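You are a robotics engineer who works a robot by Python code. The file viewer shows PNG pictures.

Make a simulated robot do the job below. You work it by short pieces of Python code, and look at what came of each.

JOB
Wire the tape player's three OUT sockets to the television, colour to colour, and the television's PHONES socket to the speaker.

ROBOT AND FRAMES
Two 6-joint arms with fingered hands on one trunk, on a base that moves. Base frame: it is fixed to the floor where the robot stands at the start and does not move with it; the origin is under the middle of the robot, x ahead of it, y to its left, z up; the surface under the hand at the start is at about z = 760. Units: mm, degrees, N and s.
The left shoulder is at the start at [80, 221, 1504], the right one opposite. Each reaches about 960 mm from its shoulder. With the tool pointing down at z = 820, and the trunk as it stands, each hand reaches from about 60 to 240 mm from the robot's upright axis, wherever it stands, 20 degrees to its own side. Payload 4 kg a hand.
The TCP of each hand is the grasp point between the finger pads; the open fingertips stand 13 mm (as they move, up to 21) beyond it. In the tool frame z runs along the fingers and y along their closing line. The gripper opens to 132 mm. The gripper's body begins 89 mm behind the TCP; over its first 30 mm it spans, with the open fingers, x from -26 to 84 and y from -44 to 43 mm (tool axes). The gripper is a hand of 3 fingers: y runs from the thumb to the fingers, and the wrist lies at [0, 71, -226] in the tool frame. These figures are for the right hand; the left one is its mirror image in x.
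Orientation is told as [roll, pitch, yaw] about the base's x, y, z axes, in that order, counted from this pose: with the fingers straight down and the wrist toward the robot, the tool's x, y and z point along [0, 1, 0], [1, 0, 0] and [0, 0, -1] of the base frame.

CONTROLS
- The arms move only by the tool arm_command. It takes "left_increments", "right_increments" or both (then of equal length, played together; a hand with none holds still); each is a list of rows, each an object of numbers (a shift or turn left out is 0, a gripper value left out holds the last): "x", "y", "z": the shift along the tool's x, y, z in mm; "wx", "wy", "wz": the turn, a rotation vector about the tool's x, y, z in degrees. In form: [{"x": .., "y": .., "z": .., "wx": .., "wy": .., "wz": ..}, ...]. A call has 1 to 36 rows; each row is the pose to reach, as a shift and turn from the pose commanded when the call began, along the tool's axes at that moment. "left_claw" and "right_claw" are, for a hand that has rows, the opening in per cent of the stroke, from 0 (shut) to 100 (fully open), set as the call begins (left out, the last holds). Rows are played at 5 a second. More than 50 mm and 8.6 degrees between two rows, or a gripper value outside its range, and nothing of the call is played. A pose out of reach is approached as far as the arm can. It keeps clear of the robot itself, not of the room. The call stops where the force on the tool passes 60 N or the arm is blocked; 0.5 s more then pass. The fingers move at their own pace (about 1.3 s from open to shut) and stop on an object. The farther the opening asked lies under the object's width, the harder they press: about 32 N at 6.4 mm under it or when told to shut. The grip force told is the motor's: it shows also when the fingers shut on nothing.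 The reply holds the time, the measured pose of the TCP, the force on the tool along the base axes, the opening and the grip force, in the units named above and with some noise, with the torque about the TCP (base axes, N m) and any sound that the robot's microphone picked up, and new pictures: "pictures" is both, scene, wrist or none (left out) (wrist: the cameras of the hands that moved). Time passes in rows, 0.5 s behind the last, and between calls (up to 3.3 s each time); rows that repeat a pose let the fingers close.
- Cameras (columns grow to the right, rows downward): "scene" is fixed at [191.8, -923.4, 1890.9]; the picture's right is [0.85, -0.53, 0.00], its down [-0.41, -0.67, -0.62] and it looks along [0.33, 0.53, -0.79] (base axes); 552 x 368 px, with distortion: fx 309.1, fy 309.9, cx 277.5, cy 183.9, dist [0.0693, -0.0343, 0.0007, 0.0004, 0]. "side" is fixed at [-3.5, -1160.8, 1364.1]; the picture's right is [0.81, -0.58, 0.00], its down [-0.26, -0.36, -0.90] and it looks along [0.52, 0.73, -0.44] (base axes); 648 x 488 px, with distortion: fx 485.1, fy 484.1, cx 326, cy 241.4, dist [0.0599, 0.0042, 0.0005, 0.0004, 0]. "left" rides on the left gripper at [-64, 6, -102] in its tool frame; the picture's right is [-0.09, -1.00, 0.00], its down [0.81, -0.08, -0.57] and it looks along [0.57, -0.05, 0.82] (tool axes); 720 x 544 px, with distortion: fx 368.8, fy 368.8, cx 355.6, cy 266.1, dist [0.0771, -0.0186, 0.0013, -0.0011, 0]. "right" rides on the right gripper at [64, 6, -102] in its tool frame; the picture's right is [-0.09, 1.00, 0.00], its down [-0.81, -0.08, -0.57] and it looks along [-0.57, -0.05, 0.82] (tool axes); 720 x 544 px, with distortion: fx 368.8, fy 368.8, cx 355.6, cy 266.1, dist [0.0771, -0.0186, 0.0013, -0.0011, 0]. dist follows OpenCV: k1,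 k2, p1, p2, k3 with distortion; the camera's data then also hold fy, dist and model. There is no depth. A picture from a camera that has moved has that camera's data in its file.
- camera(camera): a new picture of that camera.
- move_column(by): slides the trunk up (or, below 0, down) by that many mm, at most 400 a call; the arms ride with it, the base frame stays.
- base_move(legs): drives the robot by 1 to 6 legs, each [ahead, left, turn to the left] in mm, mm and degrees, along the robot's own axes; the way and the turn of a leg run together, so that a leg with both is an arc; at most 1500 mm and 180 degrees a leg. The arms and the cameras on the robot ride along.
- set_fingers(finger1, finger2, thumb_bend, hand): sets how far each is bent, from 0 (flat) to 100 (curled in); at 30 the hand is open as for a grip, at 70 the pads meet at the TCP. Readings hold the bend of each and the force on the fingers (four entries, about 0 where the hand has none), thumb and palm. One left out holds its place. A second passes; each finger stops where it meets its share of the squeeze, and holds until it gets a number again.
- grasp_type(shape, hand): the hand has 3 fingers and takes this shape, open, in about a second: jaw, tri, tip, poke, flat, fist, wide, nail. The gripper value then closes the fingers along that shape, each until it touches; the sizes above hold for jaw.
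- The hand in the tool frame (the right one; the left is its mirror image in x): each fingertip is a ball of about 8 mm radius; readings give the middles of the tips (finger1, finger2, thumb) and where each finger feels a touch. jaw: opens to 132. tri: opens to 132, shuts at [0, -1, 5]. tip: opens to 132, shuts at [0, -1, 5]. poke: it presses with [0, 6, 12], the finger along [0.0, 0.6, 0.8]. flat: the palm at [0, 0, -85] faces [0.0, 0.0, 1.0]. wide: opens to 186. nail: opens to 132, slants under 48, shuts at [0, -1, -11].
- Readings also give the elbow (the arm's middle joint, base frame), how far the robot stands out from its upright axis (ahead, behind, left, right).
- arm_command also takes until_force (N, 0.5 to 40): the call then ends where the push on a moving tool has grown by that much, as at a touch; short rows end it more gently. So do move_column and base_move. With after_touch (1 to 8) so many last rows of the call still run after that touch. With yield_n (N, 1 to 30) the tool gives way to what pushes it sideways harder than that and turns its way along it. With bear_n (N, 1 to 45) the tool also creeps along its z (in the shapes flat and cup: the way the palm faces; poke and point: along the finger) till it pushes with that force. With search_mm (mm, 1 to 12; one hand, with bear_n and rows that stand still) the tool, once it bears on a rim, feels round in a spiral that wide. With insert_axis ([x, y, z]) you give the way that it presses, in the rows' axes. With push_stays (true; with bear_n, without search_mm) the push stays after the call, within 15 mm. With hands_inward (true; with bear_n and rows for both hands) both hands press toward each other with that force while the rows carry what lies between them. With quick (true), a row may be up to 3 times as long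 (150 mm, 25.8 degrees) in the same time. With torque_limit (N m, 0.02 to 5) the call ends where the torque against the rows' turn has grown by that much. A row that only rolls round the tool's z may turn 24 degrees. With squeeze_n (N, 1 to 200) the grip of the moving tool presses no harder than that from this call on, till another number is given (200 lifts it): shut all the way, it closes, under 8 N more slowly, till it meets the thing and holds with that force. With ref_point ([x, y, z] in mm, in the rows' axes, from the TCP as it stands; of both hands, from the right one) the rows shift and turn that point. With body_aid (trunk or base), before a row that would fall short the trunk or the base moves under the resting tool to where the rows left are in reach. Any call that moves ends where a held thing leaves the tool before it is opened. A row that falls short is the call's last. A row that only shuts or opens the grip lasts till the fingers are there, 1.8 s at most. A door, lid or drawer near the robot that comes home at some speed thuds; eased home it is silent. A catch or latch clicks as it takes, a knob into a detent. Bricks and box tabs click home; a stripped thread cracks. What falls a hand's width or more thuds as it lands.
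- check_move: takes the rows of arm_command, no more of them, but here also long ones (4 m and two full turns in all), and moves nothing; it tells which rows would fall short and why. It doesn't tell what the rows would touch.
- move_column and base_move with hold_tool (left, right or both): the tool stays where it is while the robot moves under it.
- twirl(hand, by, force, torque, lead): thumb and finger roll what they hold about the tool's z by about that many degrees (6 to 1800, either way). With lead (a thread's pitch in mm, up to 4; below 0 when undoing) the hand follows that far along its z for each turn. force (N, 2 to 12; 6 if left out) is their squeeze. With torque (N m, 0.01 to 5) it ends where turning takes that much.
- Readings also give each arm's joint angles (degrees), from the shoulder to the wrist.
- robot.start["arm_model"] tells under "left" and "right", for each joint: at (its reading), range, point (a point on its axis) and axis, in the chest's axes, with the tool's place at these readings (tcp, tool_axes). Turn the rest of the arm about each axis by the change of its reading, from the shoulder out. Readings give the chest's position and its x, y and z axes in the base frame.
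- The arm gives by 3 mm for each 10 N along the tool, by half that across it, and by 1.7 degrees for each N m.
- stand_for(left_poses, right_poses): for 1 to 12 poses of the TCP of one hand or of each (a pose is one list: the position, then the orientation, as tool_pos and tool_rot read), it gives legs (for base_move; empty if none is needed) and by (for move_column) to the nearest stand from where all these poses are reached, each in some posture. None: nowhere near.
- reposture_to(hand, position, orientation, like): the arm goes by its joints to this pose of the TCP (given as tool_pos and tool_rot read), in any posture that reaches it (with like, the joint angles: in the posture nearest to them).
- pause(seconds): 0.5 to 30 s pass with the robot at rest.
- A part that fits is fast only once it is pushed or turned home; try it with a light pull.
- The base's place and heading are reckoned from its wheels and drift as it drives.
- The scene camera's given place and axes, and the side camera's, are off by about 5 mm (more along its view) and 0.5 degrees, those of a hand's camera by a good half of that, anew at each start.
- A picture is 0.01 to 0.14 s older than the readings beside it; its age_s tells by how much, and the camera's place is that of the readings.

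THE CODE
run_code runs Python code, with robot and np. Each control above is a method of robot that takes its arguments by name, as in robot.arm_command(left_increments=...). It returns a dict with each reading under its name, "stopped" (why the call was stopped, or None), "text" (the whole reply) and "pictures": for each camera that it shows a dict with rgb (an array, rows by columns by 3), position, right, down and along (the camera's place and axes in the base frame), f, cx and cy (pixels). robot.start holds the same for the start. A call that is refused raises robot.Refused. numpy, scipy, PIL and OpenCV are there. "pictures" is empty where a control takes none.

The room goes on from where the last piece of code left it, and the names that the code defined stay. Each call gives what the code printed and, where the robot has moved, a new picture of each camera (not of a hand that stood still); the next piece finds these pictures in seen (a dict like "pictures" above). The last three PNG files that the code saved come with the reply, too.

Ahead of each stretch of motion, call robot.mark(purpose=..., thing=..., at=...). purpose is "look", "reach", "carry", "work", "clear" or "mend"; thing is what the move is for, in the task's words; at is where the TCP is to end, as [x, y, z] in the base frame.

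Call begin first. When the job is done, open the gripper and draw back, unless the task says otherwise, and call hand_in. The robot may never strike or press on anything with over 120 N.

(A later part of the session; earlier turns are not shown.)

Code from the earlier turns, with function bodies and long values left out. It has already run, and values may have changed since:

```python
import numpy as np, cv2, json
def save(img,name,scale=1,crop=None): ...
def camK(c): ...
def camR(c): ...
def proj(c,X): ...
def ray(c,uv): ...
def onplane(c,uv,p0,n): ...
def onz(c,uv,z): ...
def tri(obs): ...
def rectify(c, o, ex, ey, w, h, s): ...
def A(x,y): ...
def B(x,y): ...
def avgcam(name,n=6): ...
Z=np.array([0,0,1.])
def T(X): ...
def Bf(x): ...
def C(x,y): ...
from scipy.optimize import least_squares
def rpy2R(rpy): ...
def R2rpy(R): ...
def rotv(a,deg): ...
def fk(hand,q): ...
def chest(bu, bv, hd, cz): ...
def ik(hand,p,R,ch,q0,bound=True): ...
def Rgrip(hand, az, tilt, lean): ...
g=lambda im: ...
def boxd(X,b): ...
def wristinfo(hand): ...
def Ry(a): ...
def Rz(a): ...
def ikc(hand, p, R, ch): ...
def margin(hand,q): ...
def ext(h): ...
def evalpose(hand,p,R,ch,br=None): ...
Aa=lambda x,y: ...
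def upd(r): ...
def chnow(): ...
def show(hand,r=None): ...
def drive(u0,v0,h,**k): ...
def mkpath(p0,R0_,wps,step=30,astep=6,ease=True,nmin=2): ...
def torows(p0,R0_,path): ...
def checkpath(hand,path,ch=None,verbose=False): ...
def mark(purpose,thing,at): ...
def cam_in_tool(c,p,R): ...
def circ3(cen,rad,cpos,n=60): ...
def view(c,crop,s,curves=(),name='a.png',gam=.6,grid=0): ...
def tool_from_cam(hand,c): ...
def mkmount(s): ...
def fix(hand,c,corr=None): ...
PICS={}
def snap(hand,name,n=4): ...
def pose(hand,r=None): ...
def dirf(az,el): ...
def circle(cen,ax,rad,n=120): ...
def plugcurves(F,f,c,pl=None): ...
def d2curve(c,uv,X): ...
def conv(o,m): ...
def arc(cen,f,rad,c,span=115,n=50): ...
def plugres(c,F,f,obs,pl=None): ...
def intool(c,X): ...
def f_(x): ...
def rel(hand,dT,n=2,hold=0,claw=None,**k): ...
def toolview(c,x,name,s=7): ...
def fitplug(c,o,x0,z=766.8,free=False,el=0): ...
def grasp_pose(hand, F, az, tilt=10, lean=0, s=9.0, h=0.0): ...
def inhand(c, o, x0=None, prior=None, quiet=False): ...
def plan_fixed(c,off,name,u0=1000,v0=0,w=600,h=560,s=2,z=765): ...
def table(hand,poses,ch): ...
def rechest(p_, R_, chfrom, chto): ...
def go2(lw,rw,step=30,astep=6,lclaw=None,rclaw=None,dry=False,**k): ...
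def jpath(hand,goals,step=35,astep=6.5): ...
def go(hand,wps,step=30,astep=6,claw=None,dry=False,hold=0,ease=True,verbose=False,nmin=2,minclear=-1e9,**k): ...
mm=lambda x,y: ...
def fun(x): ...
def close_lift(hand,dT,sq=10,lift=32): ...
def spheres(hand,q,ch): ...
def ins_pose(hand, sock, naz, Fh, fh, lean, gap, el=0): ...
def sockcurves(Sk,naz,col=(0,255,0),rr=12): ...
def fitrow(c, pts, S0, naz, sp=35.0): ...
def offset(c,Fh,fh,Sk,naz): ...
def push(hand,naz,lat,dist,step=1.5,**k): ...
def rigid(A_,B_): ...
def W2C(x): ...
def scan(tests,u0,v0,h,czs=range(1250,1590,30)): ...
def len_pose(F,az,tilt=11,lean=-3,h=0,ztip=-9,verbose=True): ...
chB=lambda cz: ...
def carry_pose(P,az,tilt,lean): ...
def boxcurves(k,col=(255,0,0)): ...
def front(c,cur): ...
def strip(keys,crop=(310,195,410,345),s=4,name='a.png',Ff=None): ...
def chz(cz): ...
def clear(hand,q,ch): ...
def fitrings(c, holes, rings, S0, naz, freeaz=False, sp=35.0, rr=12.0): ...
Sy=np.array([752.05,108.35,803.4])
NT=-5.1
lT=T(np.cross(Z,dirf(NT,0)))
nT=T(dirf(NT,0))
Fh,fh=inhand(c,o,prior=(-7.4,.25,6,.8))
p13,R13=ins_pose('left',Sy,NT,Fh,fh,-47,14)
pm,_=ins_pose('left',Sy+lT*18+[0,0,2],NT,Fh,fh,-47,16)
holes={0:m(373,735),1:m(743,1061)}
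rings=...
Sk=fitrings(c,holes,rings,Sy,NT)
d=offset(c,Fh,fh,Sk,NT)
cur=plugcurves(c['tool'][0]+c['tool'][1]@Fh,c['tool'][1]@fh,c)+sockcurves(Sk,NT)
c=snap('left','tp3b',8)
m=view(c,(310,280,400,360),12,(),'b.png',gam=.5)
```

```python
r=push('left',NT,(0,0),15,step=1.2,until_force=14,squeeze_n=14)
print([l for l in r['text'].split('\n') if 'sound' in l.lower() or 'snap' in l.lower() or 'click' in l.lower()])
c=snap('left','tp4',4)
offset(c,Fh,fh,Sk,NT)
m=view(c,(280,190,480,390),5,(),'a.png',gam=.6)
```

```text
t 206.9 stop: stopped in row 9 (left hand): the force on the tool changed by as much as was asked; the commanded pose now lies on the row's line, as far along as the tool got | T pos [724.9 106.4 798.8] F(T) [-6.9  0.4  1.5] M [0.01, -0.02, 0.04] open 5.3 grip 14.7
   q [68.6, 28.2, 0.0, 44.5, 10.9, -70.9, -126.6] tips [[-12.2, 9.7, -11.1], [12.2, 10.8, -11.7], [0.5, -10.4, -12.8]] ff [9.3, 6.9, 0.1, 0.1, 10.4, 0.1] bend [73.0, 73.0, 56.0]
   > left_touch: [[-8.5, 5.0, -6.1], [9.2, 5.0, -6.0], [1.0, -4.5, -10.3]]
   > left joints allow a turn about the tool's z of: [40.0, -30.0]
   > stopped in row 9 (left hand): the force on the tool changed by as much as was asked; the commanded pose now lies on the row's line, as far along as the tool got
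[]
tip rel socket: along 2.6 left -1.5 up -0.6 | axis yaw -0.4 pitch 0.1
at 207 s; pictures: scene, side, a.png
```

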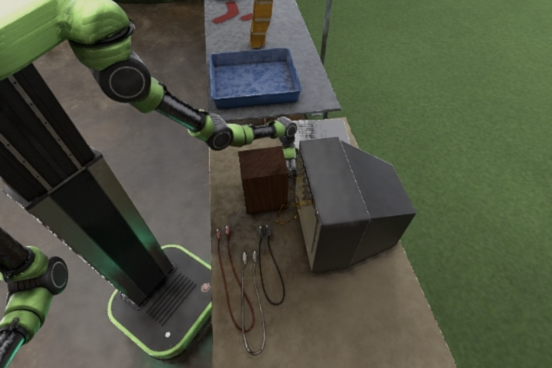

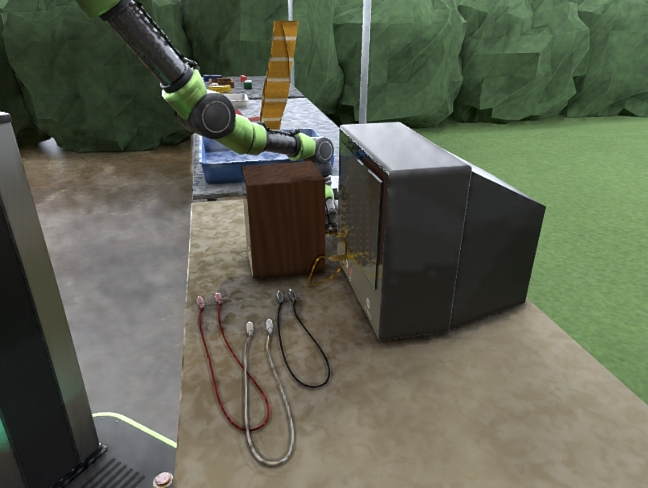

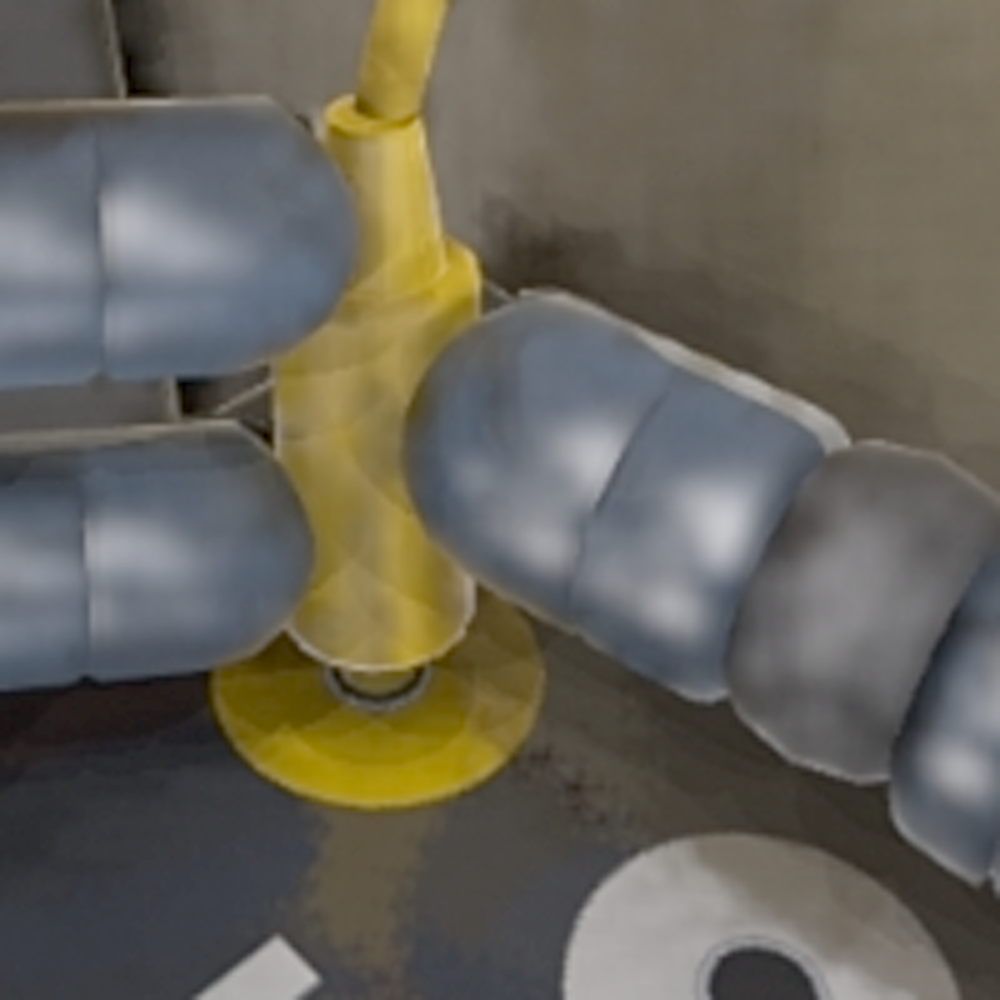

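```python
def nudge(hand,back,dz_tool,dy_tool,pitch,tip,naz,n=2,hold=1,**k):
    p0,R=pose(hand); nn=dirf(naz,0)
    zt=R[:,2]-nn*(R[:,2]@nn); zt/=np.linalg.norm(zt); yt=np.cross(zt,nn)*np.sign(np.cross(zt,nn)@R[:,1])
    P=p0+R@tip; Rr=rotv(np.cross(zt,nn),pitch)   # turns the plug's nose from +z_tool toward the socket axis
    path=[(p0-nn*back,R)] if back else []
    path+=[(P-nn*back+zt*dz_tool+yt*dy_tool-Rr@R@tip,Rr@R)]*(1+hold)
    r=upd(robot.arm_command(**{hand+'_increments':torows(p0,R,path)},**k)); show(hand); return r
tip=np.array([31,-2.3,-2.5])
p0,R=pose('left'); zt=R[:,2]; print(T(rotv(np.cross(zt,dirf(NT,0)),2.5)@R[:,2]),T(R[:,2]))
nudge('left',3.0,-0.8,0,2.5,tip,NT)
c=snap('left','tp5',8)
strip(['tp2','tp3b','tp4','tp5'],crop=(315,200,395,370),s=5,name='a.png')
m=view(c,(310,280,400,360),12,(),'b.png',gam=.5)
```

```text
[ 0.1 -0.7 -0.7] [ 0.  -0.7 -0.7]
t 207.8 stop: None | T pos [725.6 106.6 799.8] F(T) [ 1.1  0.2 -0.5] M [0.03, 0.02, -0.02] open 4.5 grip 9.8
   q [69.1, 26.0, 0.0, 48.4, 11.8, -70.9, -125.5] tips [[-12.2, 9.7, -11.1], [12.2, 10.8, -11.7], [-0.2, -10.6, -12.0]] ff [4.7, 4.0, 0.0, 0.0, 9.5, 0.0] bend [74.0, 73.0, 56.0]
   > left_touch: [[-8.5, 4.1, -5.2], [7.8, 5.1, -5.8], [1.0, -5.6, -8.9]]
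   > left joints allow a turn about the tool's z of: [40.0, -30.0]
at 208 s; pictures: scene, side, a.png, b.png
```

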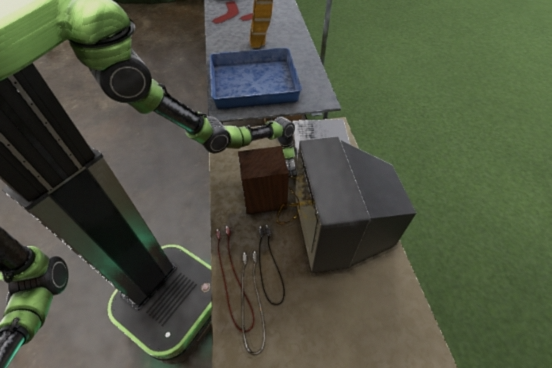

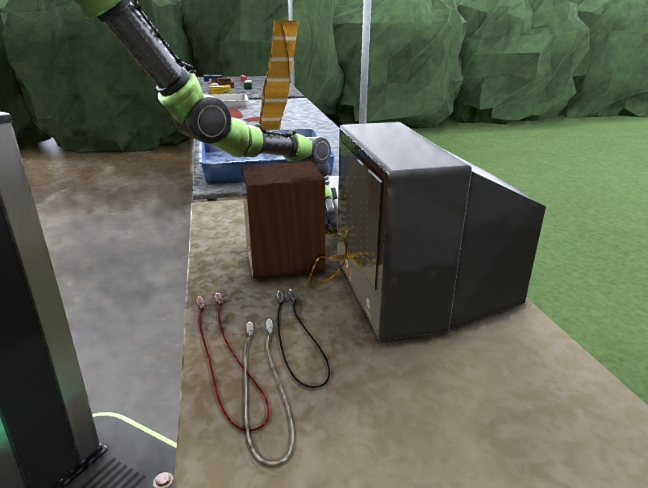

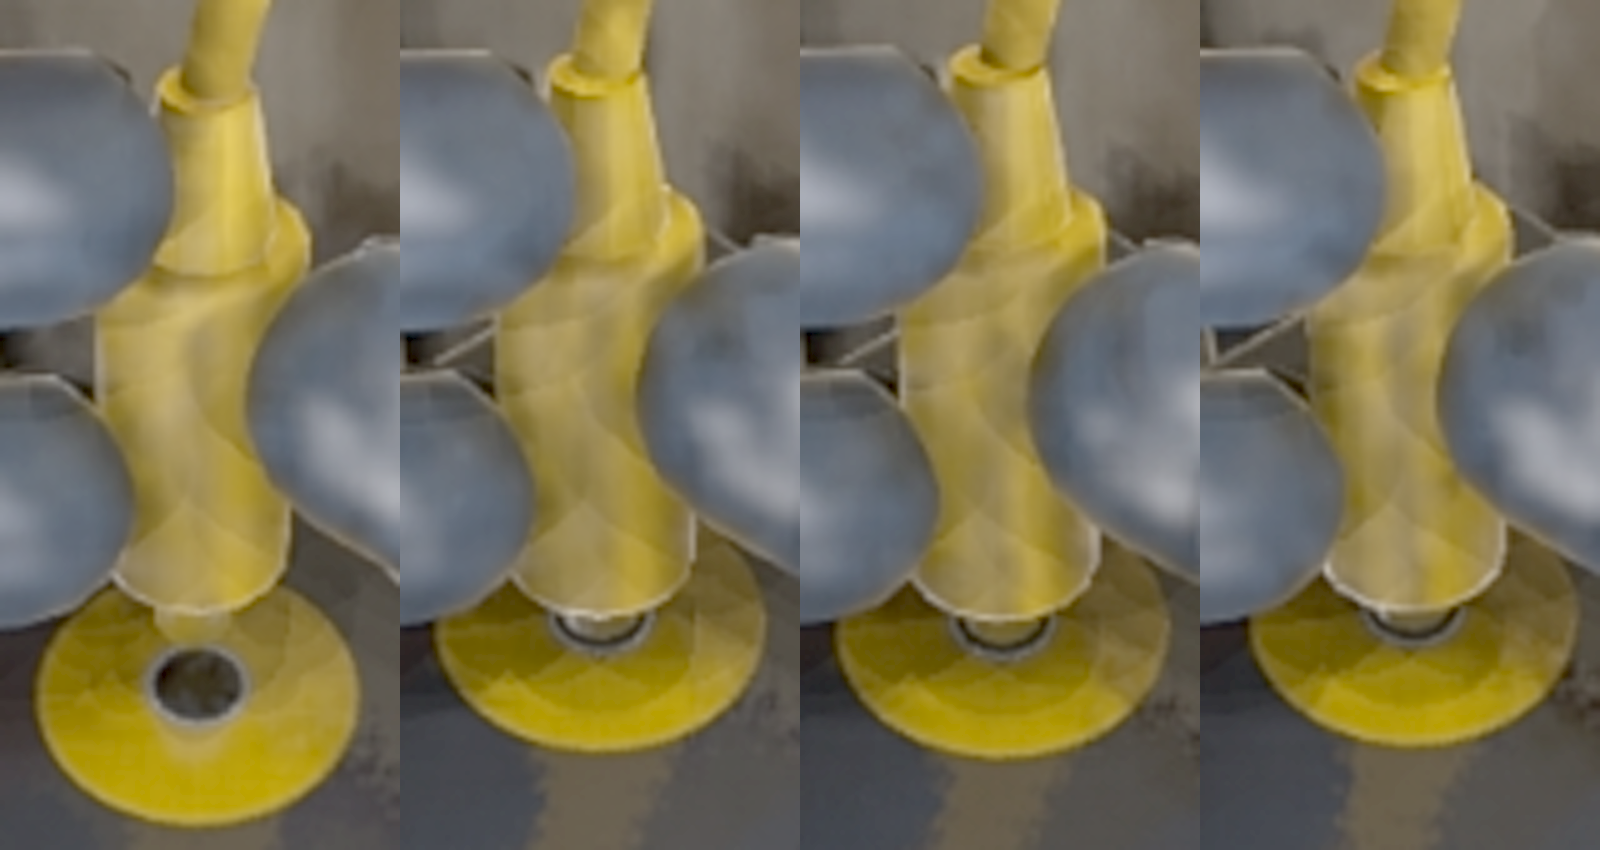

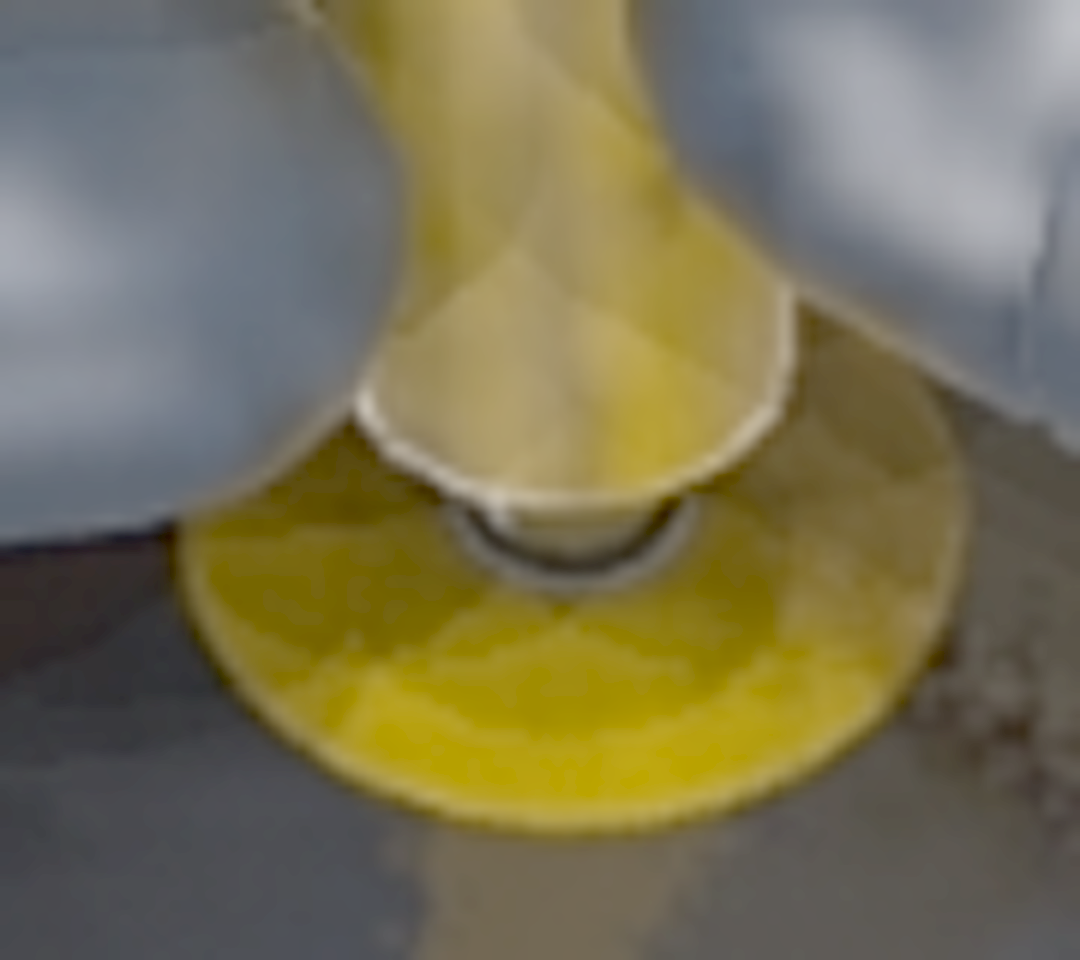

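```python
c=PICS['tp5']
mm=view(c,(300,190,500,440),5,(),'b.png',gam=.6)
```

```text
at 208 s; pictures: b.png
```

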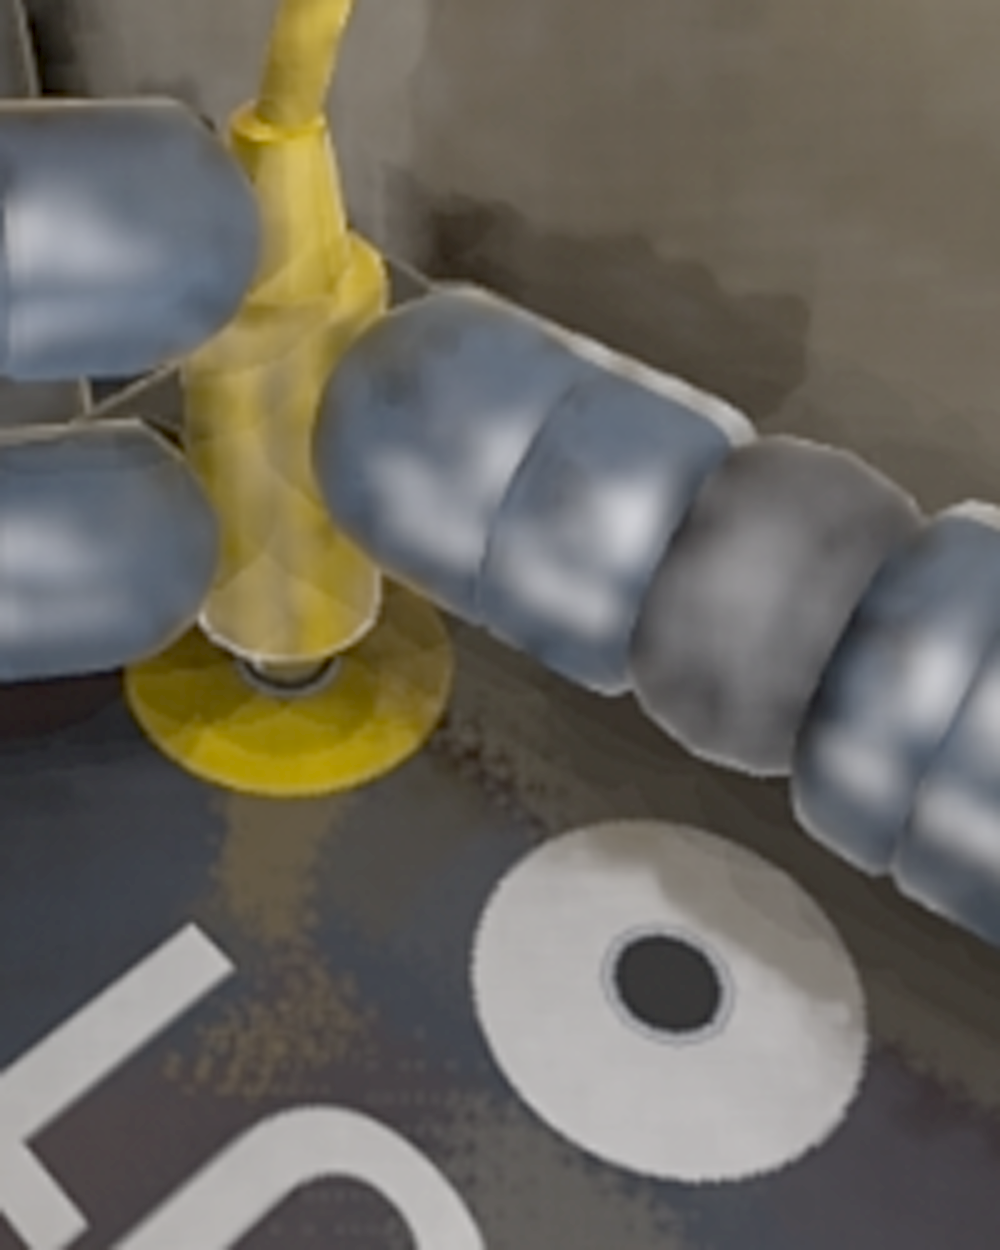

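```python
c=PICS['tp5']
holes={1:mm(668,983)}
rings={0:[mm(124,680),mm(290,798),mm(453,670),mm(405,756),mm(170,756),mm(432,607)],1:[mm(471,975),mm(635,819),mm(867,1030),mm(705,1183),mm(790,885),mm(545,1118)]}
Sk5=fitrings(c,holes,rings,Sy,NT)
o={'S':[mm(182,380),mm(186,440),mm(201,615),mm(388,290),mm(383,580)],'F':[mm(220,645),mm(255,662),mm(295,665),mm(340,652),mm(372,622)],'B':[mm(365,242),mm(290,322)],'E':[mm(231,122),mm(280,142),mm(325,122)]}
def fitin(c,o,Sk,naz):
    n=dirf(naz,0); l=np.cross(Z,n); R=c['tool'][1]; zt=R[:,2]-n*(R[:,2]@n); zt/=np.linalg.norm(zt); yt=np.cross(zt,n)
    def Ff(x):
        f=n+zt*np.tan(np.radians(x[1]))+yt*np.tan(np.radians(x[2])); f/=np.linalg.norm(f); return Bf(Sk)-f*x[0],f
    s=least_squares(lambda x:plugres(c,*Ff(x),o),[6,0,0]); F,f=Ff(s.x)
    print('standoff %.1f pitch %.1f yaw %.1f'%tuple(s.x),'res',np.round(s.fun,1).tolist(),'in tool',R.T@(F-c['tool'][0]),np.degrees(np.arcsin((R.T@f)[1:])))
    return F,f
F5,f5=fitin(c,o,Sk5,NT)
view(c,(310,190,410,365),6,plugcurves(F5,f5,c)+sockcurves(Sk5,NT),'a.png',gam=.6)
m=view(PICS['tv5'],(270,190,450,420),5,(),'b.png',gam=.6)
```

```text
socket [752.7 109.3 805. ] res [-0.5, 0.7, -0.2, -0.5, -0.1, 0.1, -0.0, 0.4, -0.2, -0.4, -0.2, -0.2, 0.7, 0.4]
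standoff 5.3 pitch -8.2 yaw -0.9 res [0.1, -0.0, -1.1, 0.6, 0.7, 0.4, 0.0, 0.1, 0.4, 0.5, 1.2, -0.4, 0.9, 0.6, 0.8] in tool [22.2 -2.6 -4.1] [-6.3 -0.7]
at 208 s; pictures: a.png, b.png
```

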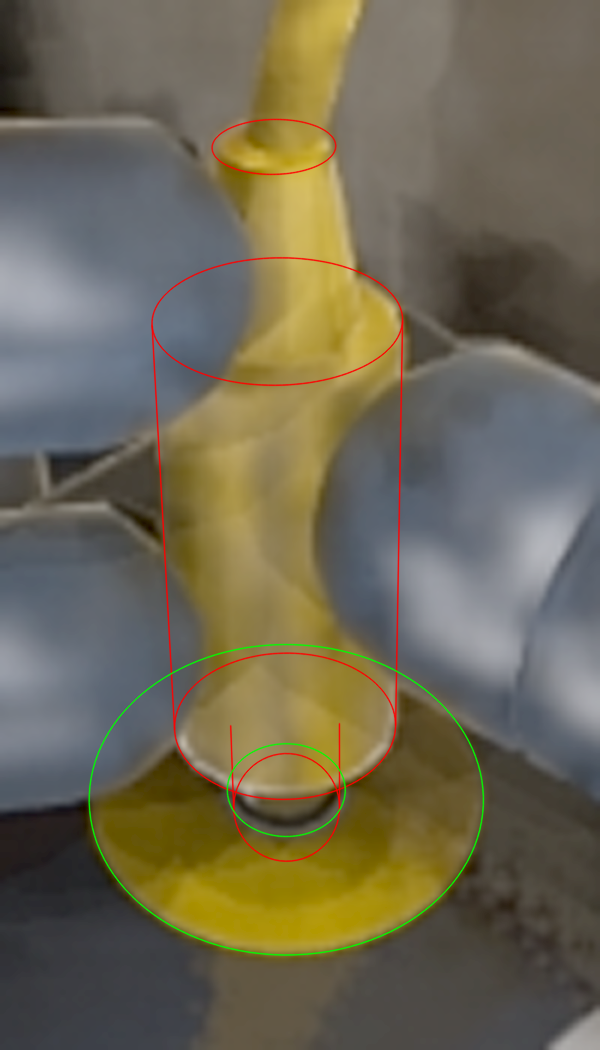

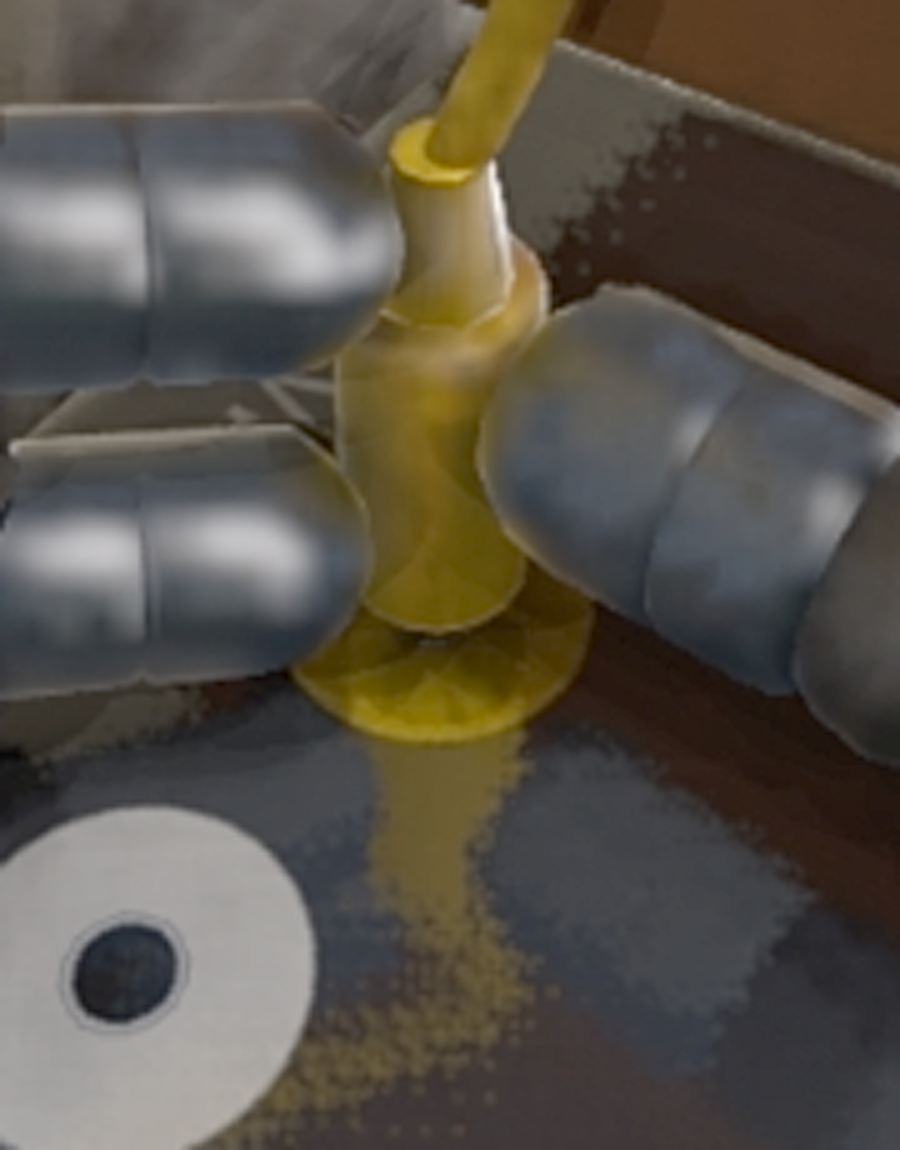

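```python
c=PICS['tv5']
holes={-1:m(125,973)}
rings={0:[m(300,680),m(435,743),m(592,625),m(550,706),m(350,724)],-1:[m(140,804),m(316,965),m(265,850),m(255,1090),m(20,850)]}
Sk_=fitrings(c,holes,rings,[724,-42,804],0.5+2)
o={'S':[m(334,380),m(338,440),m(549,300),m(526,570)],'F':[m(375,610),m(400,628),m(435,633),m(475,626),m(510,600)],'B':[m(530,252),m(440,345)],'E':[m(390,158),m(435,187)]}
fitin(c,o,Sk_,2.5); 
Sk_=fitrings(c,holes,rings,[724,-42,804],0.5,True); fitin(c,o,Sk_[:3],Sk_[3])
print(T(c['tool'][1][:,0]),T(c['tool'][1][:,2]), np.degrees(np.arcsin(c['tool'][1][:,2]@dirf(2.5,0))))
c=PICS['tp5']; print(np.degrees(np.arcsin(c['tool'][1][:,2]@dirf(NT,0))))
```

```text
socket [724.7 -42.1 803.6] res [0.4, 0.2, 0.5, -0.7, -0.4, -1.7, -0.4, -0.5, -0.5, 0.1, 1.5, -0.4]
standoff 4.8 pitch -2.1 yaw 2.0 res [0.5, 0.2, 1.1, 0.8, 0.9, -0.1, -0.1, -0.3, -0.2, 0.7, 1.1, -0.1, -0.6] in tool [22.  -2.3  0.3] [-4.4 10.5]
socket [725.3 -42.3 803.8  -0.3] res [0.2, -0.6, 0.7, 0.1, 0.0, -0.4, 0.1, -0.2, -0.3, 0.3, 1.0, 0.4]
standoff 5.8 pitch 0.5 yaw 0.1 res [0.5, 0.2, 1.0, 0.4, 0.8, -0.2, -0.1, -0.2, 0.1, 0.9, 1.1, 0.1, -0.7] in tool [21.6 -2.3 -0.1] [-4.6 10.8]
[ 1.  -0.2  0. ] [ 0.2  0.8 -0.5] 12.652419102283156
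7.518457214609157
at 208 s; pictures: none, as the robot has not moved
```

```python
p0,R=pose('left'); nn=dirf(NT,0)
zt=R[:,2]-nn*(R[:,2]@nn); zt/=np.linalg.norm(zt)
tip=np.array([29.5,-3.4,-4.2]); P=p0+R@tip
Rn=rotv(nn,7)@rotv(np.cross(zt,nn),-7.3)@R
pn=P+nn*0.6-Rn@tip
print('tilt after',np.degrees(np.arcsin(Rn[:,2]@nn)))
table('left',[('al',T(pn),Rn),('home',T(pn+nn*6),Rn)],chnow())
path=[]
for t in (0.25,0.5,0.75,1,1):
    Rt=rotv(nn,7*t)@rotv(np.cross(zt,nn),-7.3*t)@R; path.append((P+nn*0.6*t-Rt@tip,Rt))
r=upd(robot.arm_command(left_increments=torows(p0,R,path))); show('left')
c=snap('left','tp6',8)
mm=view(c,(300,190,500,440),5,(),'b.png',gam=.6)
```

```text
tilt after 0.2184572146091595
   al [  64.9   27.6    0.    48.8    2.4  -73.4 -123.7] m 42 D 684 (7.9, 'tape', 'dip')
   home [  64.6   28.9    0.    46.6    2.4  -72.6 -123.5] m 42 D 688 (1.9, 'tape', 'dip')
t 209.0 stop: None | T pos [724.1 111.2 800.3] F(T) [ 1.5 -0.5 -1.3] M [0.01, 0.01, 0.03] open 4.9 grip 14.2
   q [65.7, 27.1, 0.0, 49.4, 2.8, -73.6, -124.3] tips [[-12.2, 9.7, -11.1], [12.2, 10.8, -11.7], [0.4, -11.4, -12.8]] ff [6.0, 5.7, 0.0, 0.0, 10.7, 0.0] bend [74.0, 73.0, 56.0]
   > left_touch: [[-7.4, 3.7, -5.5], [7.9, 4.9, -5.0], [0.8, -5.7, -9.2]]
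   > left joints allow a turn about the tool's z of: [40.0, -30.0]
at 209 s; pictures: scene, left, side, b.png
```

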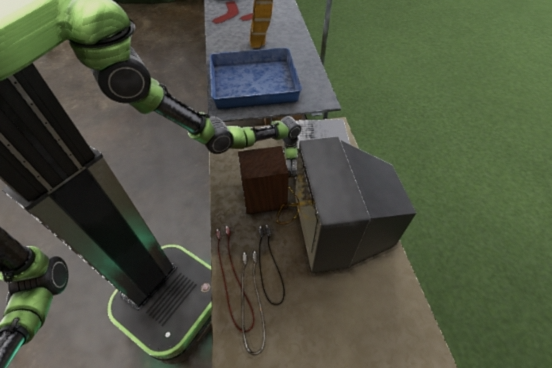

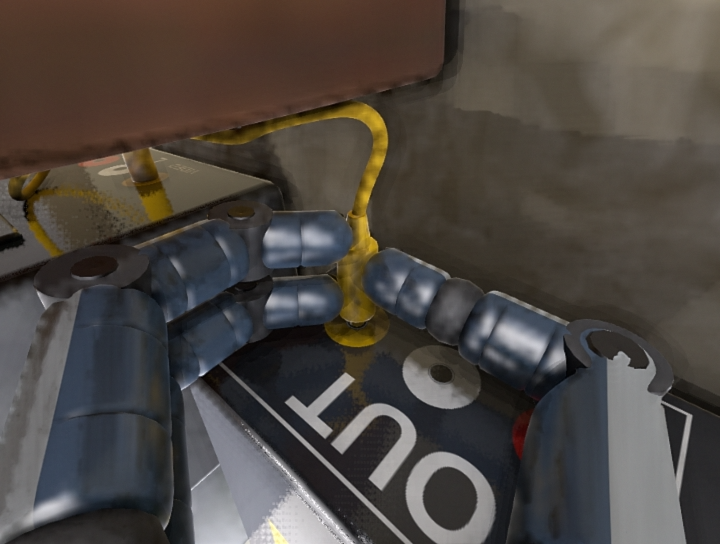

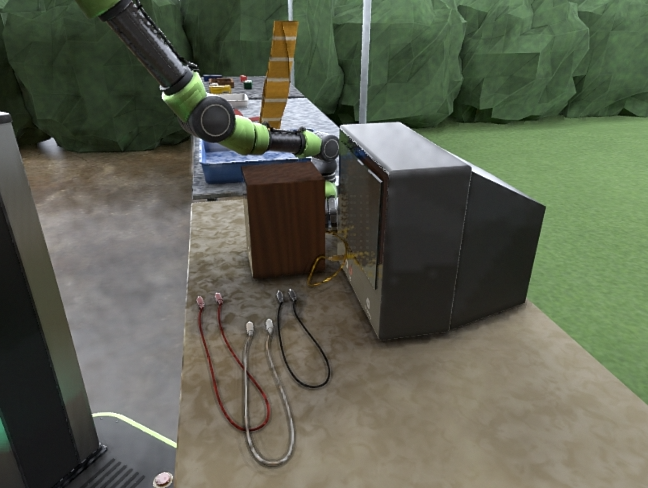

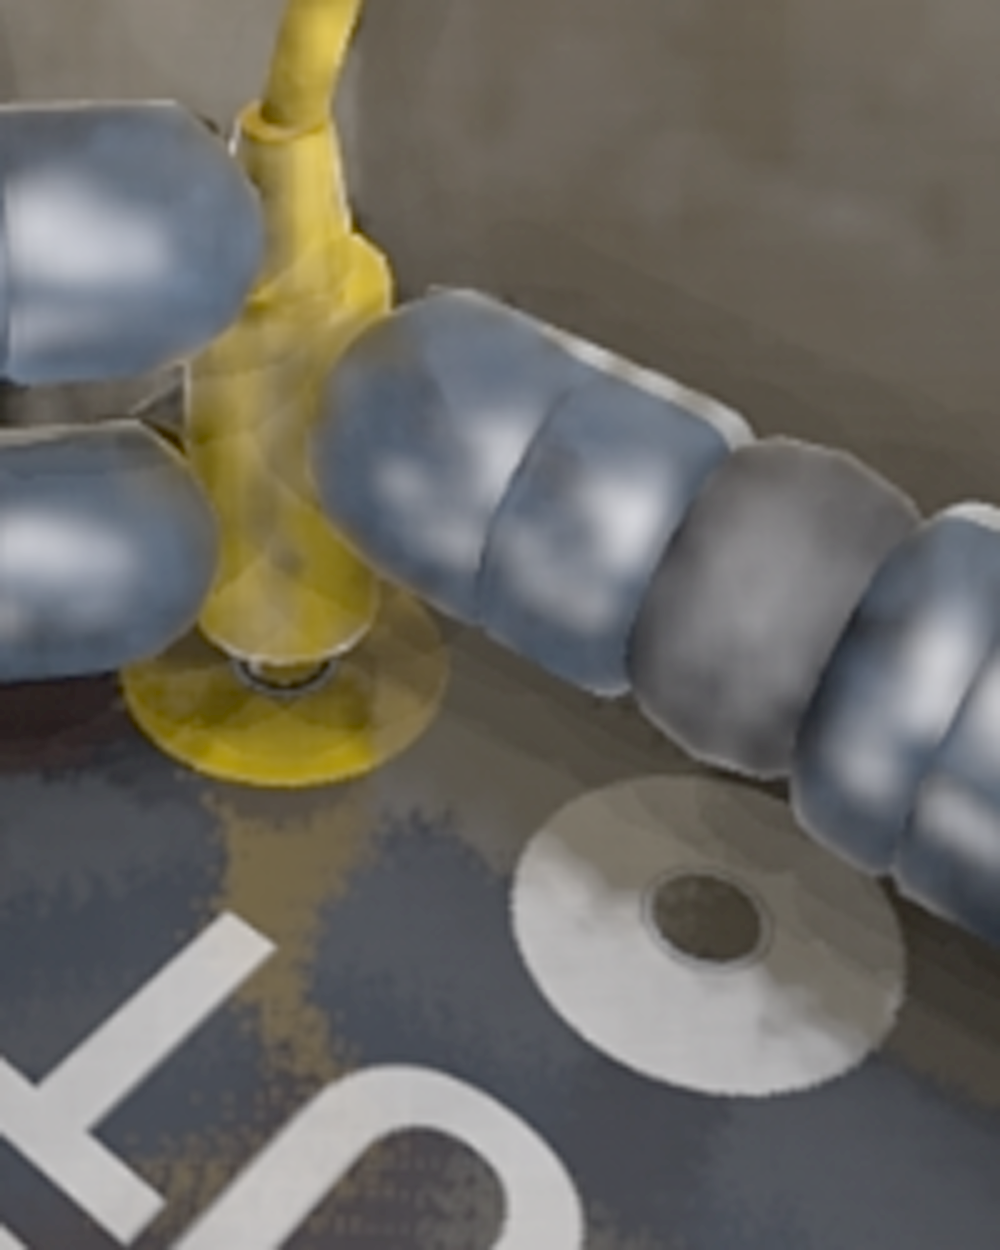

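```python
c=PICS['tp6']
holes={1:mm(707,917)}
rings={0:[mm(120,680),mm(290,786),mm(449,670),mm(405,745),mm(170,753),mm(425,610)],1:[mm(510,905),mm(670,773),mm(906,970),mm(750,1096),mm(545,815),mm(590,1038)]}
Sk6=fitrings(c,holes,rings,Sy,NT)
o={'S':[mm(186,380),mm(189,440),mm(200,615),mm(392,290),mm(378,590)],'F':[mm(220,646),mm(255,662),mm(292,665),mm(335,654),mm(367,628)],'B':[mm(368,243)],'E':[mm(238,120),mm(285,142),mm(330,120)]}
F6,f6=fitin(c,o,Sk6,NT)
ang=np.degrees(np.arccos(f6@dirf(NT,0))); print(ang)
if ang<3.5:
    r=push('left',NT,(0,0),16,step=1.2,until_force=17)
    print([l for l in r['text'].split('\n') if 'sound' in l.lower() or 'snap' in l.lower() or 'click' in l.lower()])
    c=snap('left','tp7',6)
    mm=view(c,(300,190,500,440),5,(),'b.png',gam=.6)
```

```text
socket [751.2 108.9 804.3] res [-0.4, 0.4, 0.2, -0.5, -0.4, 0.0, -0.1, 0.0, -0.3, -0.1, 0.2, -0.6, -0.6, 0.1]
standoff 5.2 pitch -2.5 yaw 0.2 res [-0.4, -0.6, -1.8, 0.8, 0.5, 0.6, 0.2, 0.1, 0.2, 0.3, 1.5, 0.7, -0.6, 1.1] in tool [22.3 -2.3 -4.2] [-5.1 -1.9]
2.4834079199175125
t 212.3 stop: stopped in row 14 (left hand): the force on the tool changed by as much as was asked; the commanded pose now lies on the row's line, as far along as the tool got | T pos [729.1 109.3 798.7] F(T) [-5.4  0.1  1.2] M [0.06, -0.08, 0.11] open 4.4 grip 14.2
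   q [65.4, 28.5, 0.0, 47.0, 2.6, -72.5, -123.6] tips [[-12.2, 9.7, -11.1], [12.2, 10.8, -11.7], [-0.3, -10.2, -13.3]] ff [8.9, 7.1, 0.0, 0.1, 11.8, 1.3] bend [73.0, 73.0, 57.0]
   > left_touch: [[-8.8, 4.6, -3.1], [8.0, 4.9, -5.6], [0.1, -4.8, -9.4]]
   > left joints allow a turn about the tool's z of: [40.0, -30.0]
   > heard: snap
   > stopped in row 14 (left hand): the force on the tool changed by as much as was asked; the commanded pose now lies on the row's line, as far along as the tool got
['heard: snap']
at 212 s; pictures: scene, left, side, b.png
```

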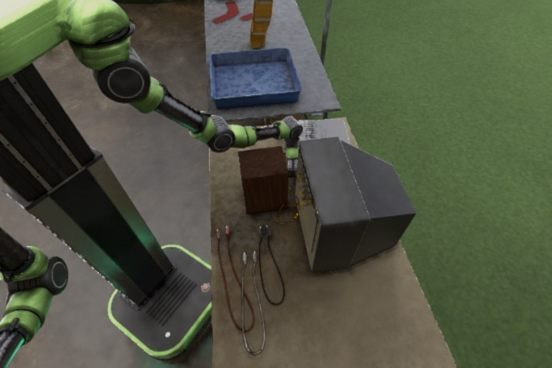

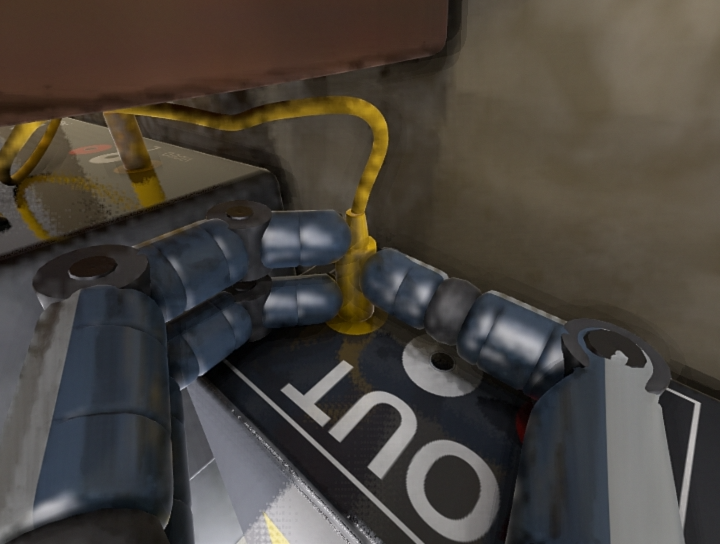

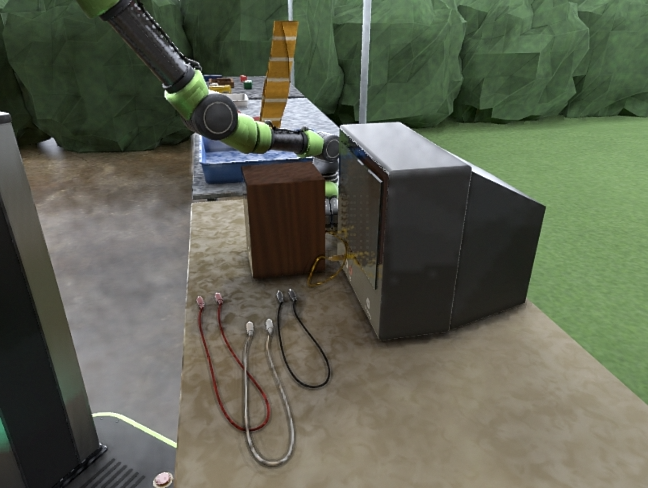

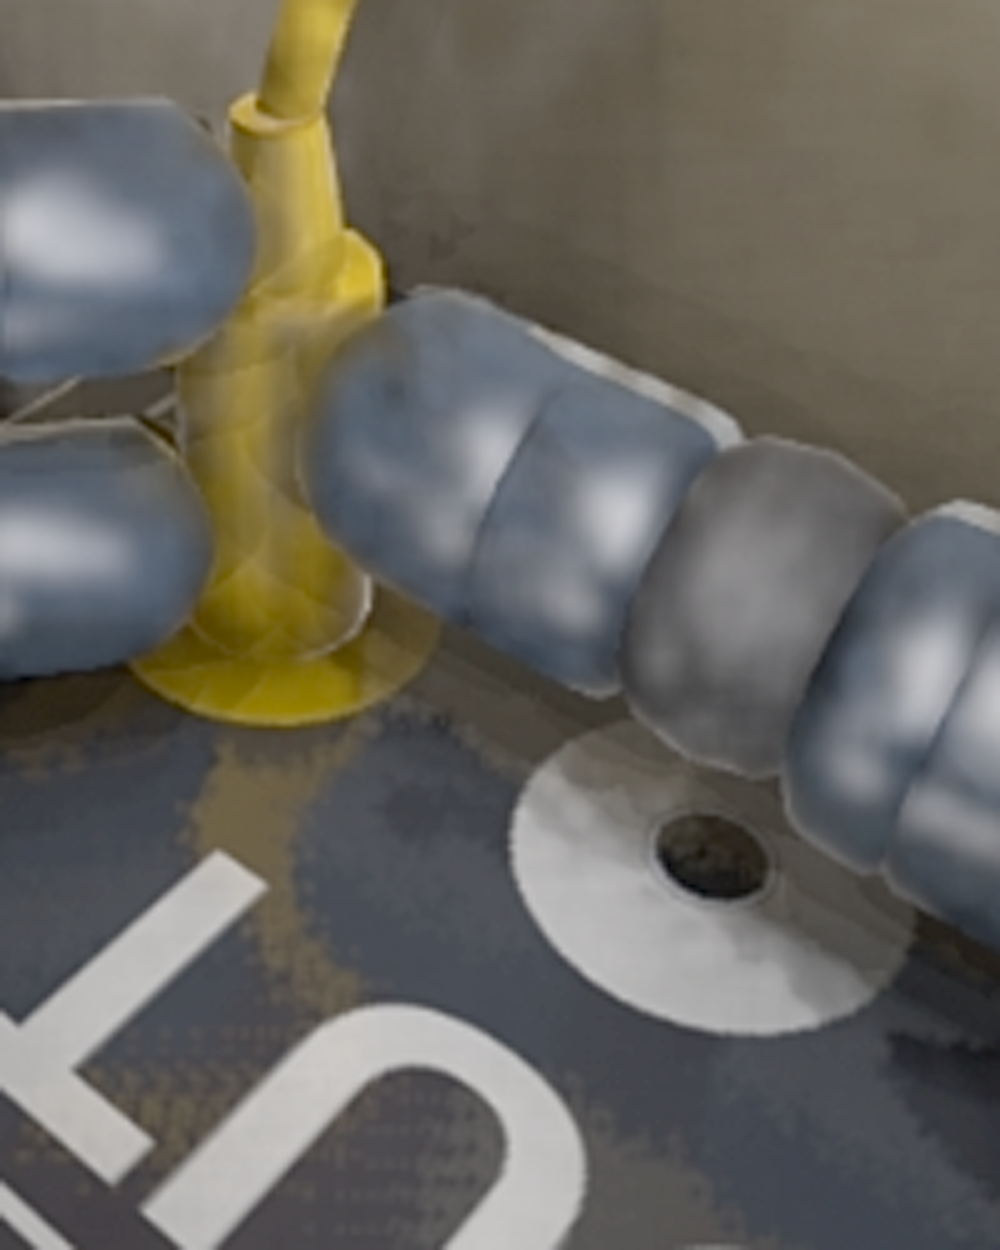

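```python
c=PICS['tp7']
holes={1:mm(712,856)}
rings={0:[mm(135,668),mm(280,727),mm(440,630),mm(385,700),mm(190,709)],1:[mm(510,850),mm(765,1036),mm(545,765),mm(590,978),mm(890,985)]}
Sk7=fitrings(c,holes,rings,Sy,NT)
o={'S':[mm(178,380),mm(181,440),mm(385,290),mm(372,590)],'F':[mm(205,640),mm(245,657),mm(285,660),mm(325,652),mm(360,625)],'B':[mm(360,237)],'E':[mm(230,115),mm(275,136),mm(322,115)]}
fitin(c,o,Sk7,NT)
mark('work','yellow plug: light pull',T(pose('left')[0])-nT*2)
r=rel('left',-nT*4.2,n=3,hold=3)
c=snap('left','tp8',6)
strip(['tp7','tp8'],crop=(315,200,405,350),s=6,name='a.png')
```

```text
socket [751.9 109.4 802.4] res [-0.2, 0.9, 0.6, -0.4, 0.6, -0.3, -0.1, -0.5, -0.3, 0.3, -0.1, -0.1]
standoff 0.2 pitch -2.2 yaw -0.3 res [-0.4, -0.5, 0.8, 0.4, 0.0, 0.3, 0.3, 0.2, 0.3, 1.7, 0.8, -0.6, 0.9] in tool [21.5 -1.8 -4.6] [-5.3 -1.4]
t 213.7 stop: None | T pos [729.6 109.6 800.9] F(T) [ 3.8 -1.6 -0.5] M [0.02, -0.03, 0.05] open 4.2 grip 13.6
   q [65.5, 28.1, 0.0, 47.9, 2.7, -72.8, -124.0] tips [[-12.2, 9.7, -11.1], [12.2, 10.8, -11.7], [-0.3, -10.2, -13.3]] ff [5.4, 6.4, 0.0, 0.1, 10.6, 0.7] bend [74.0, 73.0, 57.0]
   > left_mean force: [2.1, -1.95, 0.18]
   > left_touch: [[-7.3, 5.0, -4.1], [8.2, 4.7, -4.2], [0.0, -5.0, -9.2]]
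   > right_mean force: [0.05, 0.22, 0.06]
   > left joints allow a turn about the tool's z of: [40.0, -30.0]
at 214 s; pictures: scene, side, a.png
```

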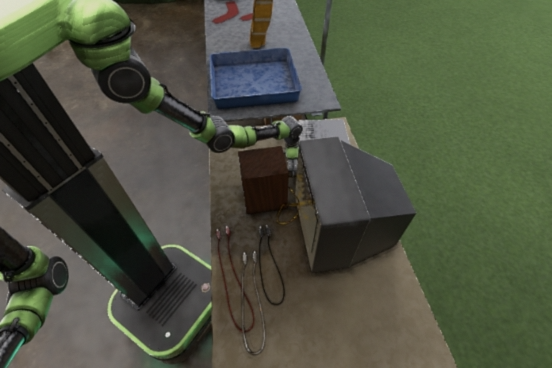

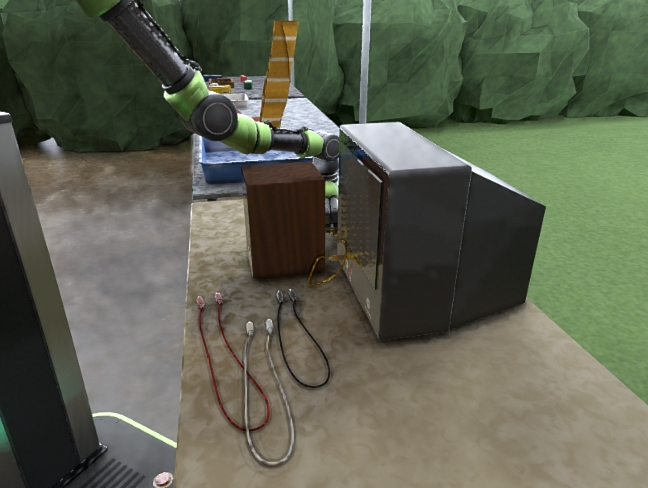

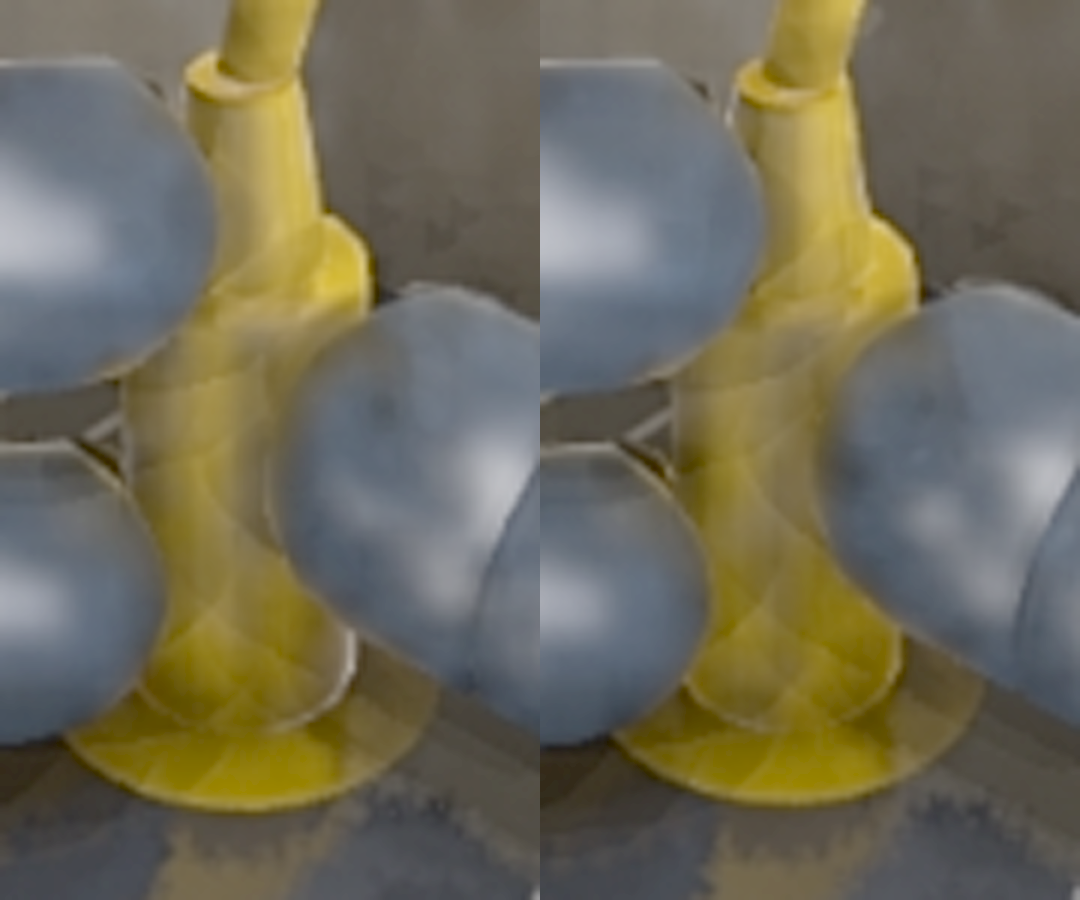

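```python
p0,R0=pose('left'); zt=T(R0[:,2]); p0=T(p0)
mark('clear','yellow plug in tape player',[712,165,905])
rel('left',nT*0.8,n=1,hold=2,claw=17,squeeze_n=10)
p0=T(pose('left')[0])
W=[(p0-zt*22-nT*4,R0),(p0-zt*55-nT*12+[0,0,8],R0),([712,175,905],Rgrip('left',8,4,-44))]
go('left',W,step=20,minclear=1)
c=snap('left','tp9',4)
view(c,(0,0,720,544),2,(),'a.png',gam=.6)
sd=avgcam('side',8)
plan_fixed(sd,(9.7,-14),'b.png',u0=700,v0=-60,w=320,h=340,s=4,z=763)
print(W2C([527,-243]),W2C([487,-243]))
```

```text
t 215.2 stop: None | T pos [729.5 109.2 800.3] F(T) [-0.6  0.1 -0.7] M [-0.01, -0.01, 0.02] open 21.7 grip 0.0
   q [65.5, 28.2, 0.0, 47.7, 2.7, -72.9, -124.1] tips [[-11.9, 18.7, -10.2], [12.4, 18.6, -11.2], [0.0, -19.6, -12.6]] ff [0.0, 0.0, 0.1, 0.0, 0.0, 0.0] bend [69.0, 69.0, 48.0]
   > left_mean force: [0.21, 0.08, -0.09]
   > right_mean force: [0.29, 0.48, -0.31]
   > left joints allow a turn about the tool's z of: [40.0, -30.0]
path n 9 margin 21.1 Dmax 685 clear (7.2, 'tape', 'dip') maxdq 3.8 end q [  74.4   23.7    0.    71.4    4.8  -93.9 -112.5]
t 217.5 stop: None | T pos [713.9 176.2 905. ] F(T) [ 0.2 -0.7  0.5] M [0.02, -0.0, 0.01] open 21.7 grip 0.1
   q [74.9, 23.8, 0.0, 71.5, 5.1, -94.3, -112.9] tips [[-11.9, 18.7, -10.2], [12.4, 18.6, -11.2], [0.0, -19.6, -12.6]] ff [0.0, 0.0, 0.0, 0.0, 0.1, 0.1] bend [69.0, 69.0, 48.0]
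   > left joints allow a turn about the tool's z of: [60.0, -50.0]
[ 516.5 -231.6] [ 476.5 -233. ]
at 218 s; pictures: scene, left, side, a.png, b.png
```

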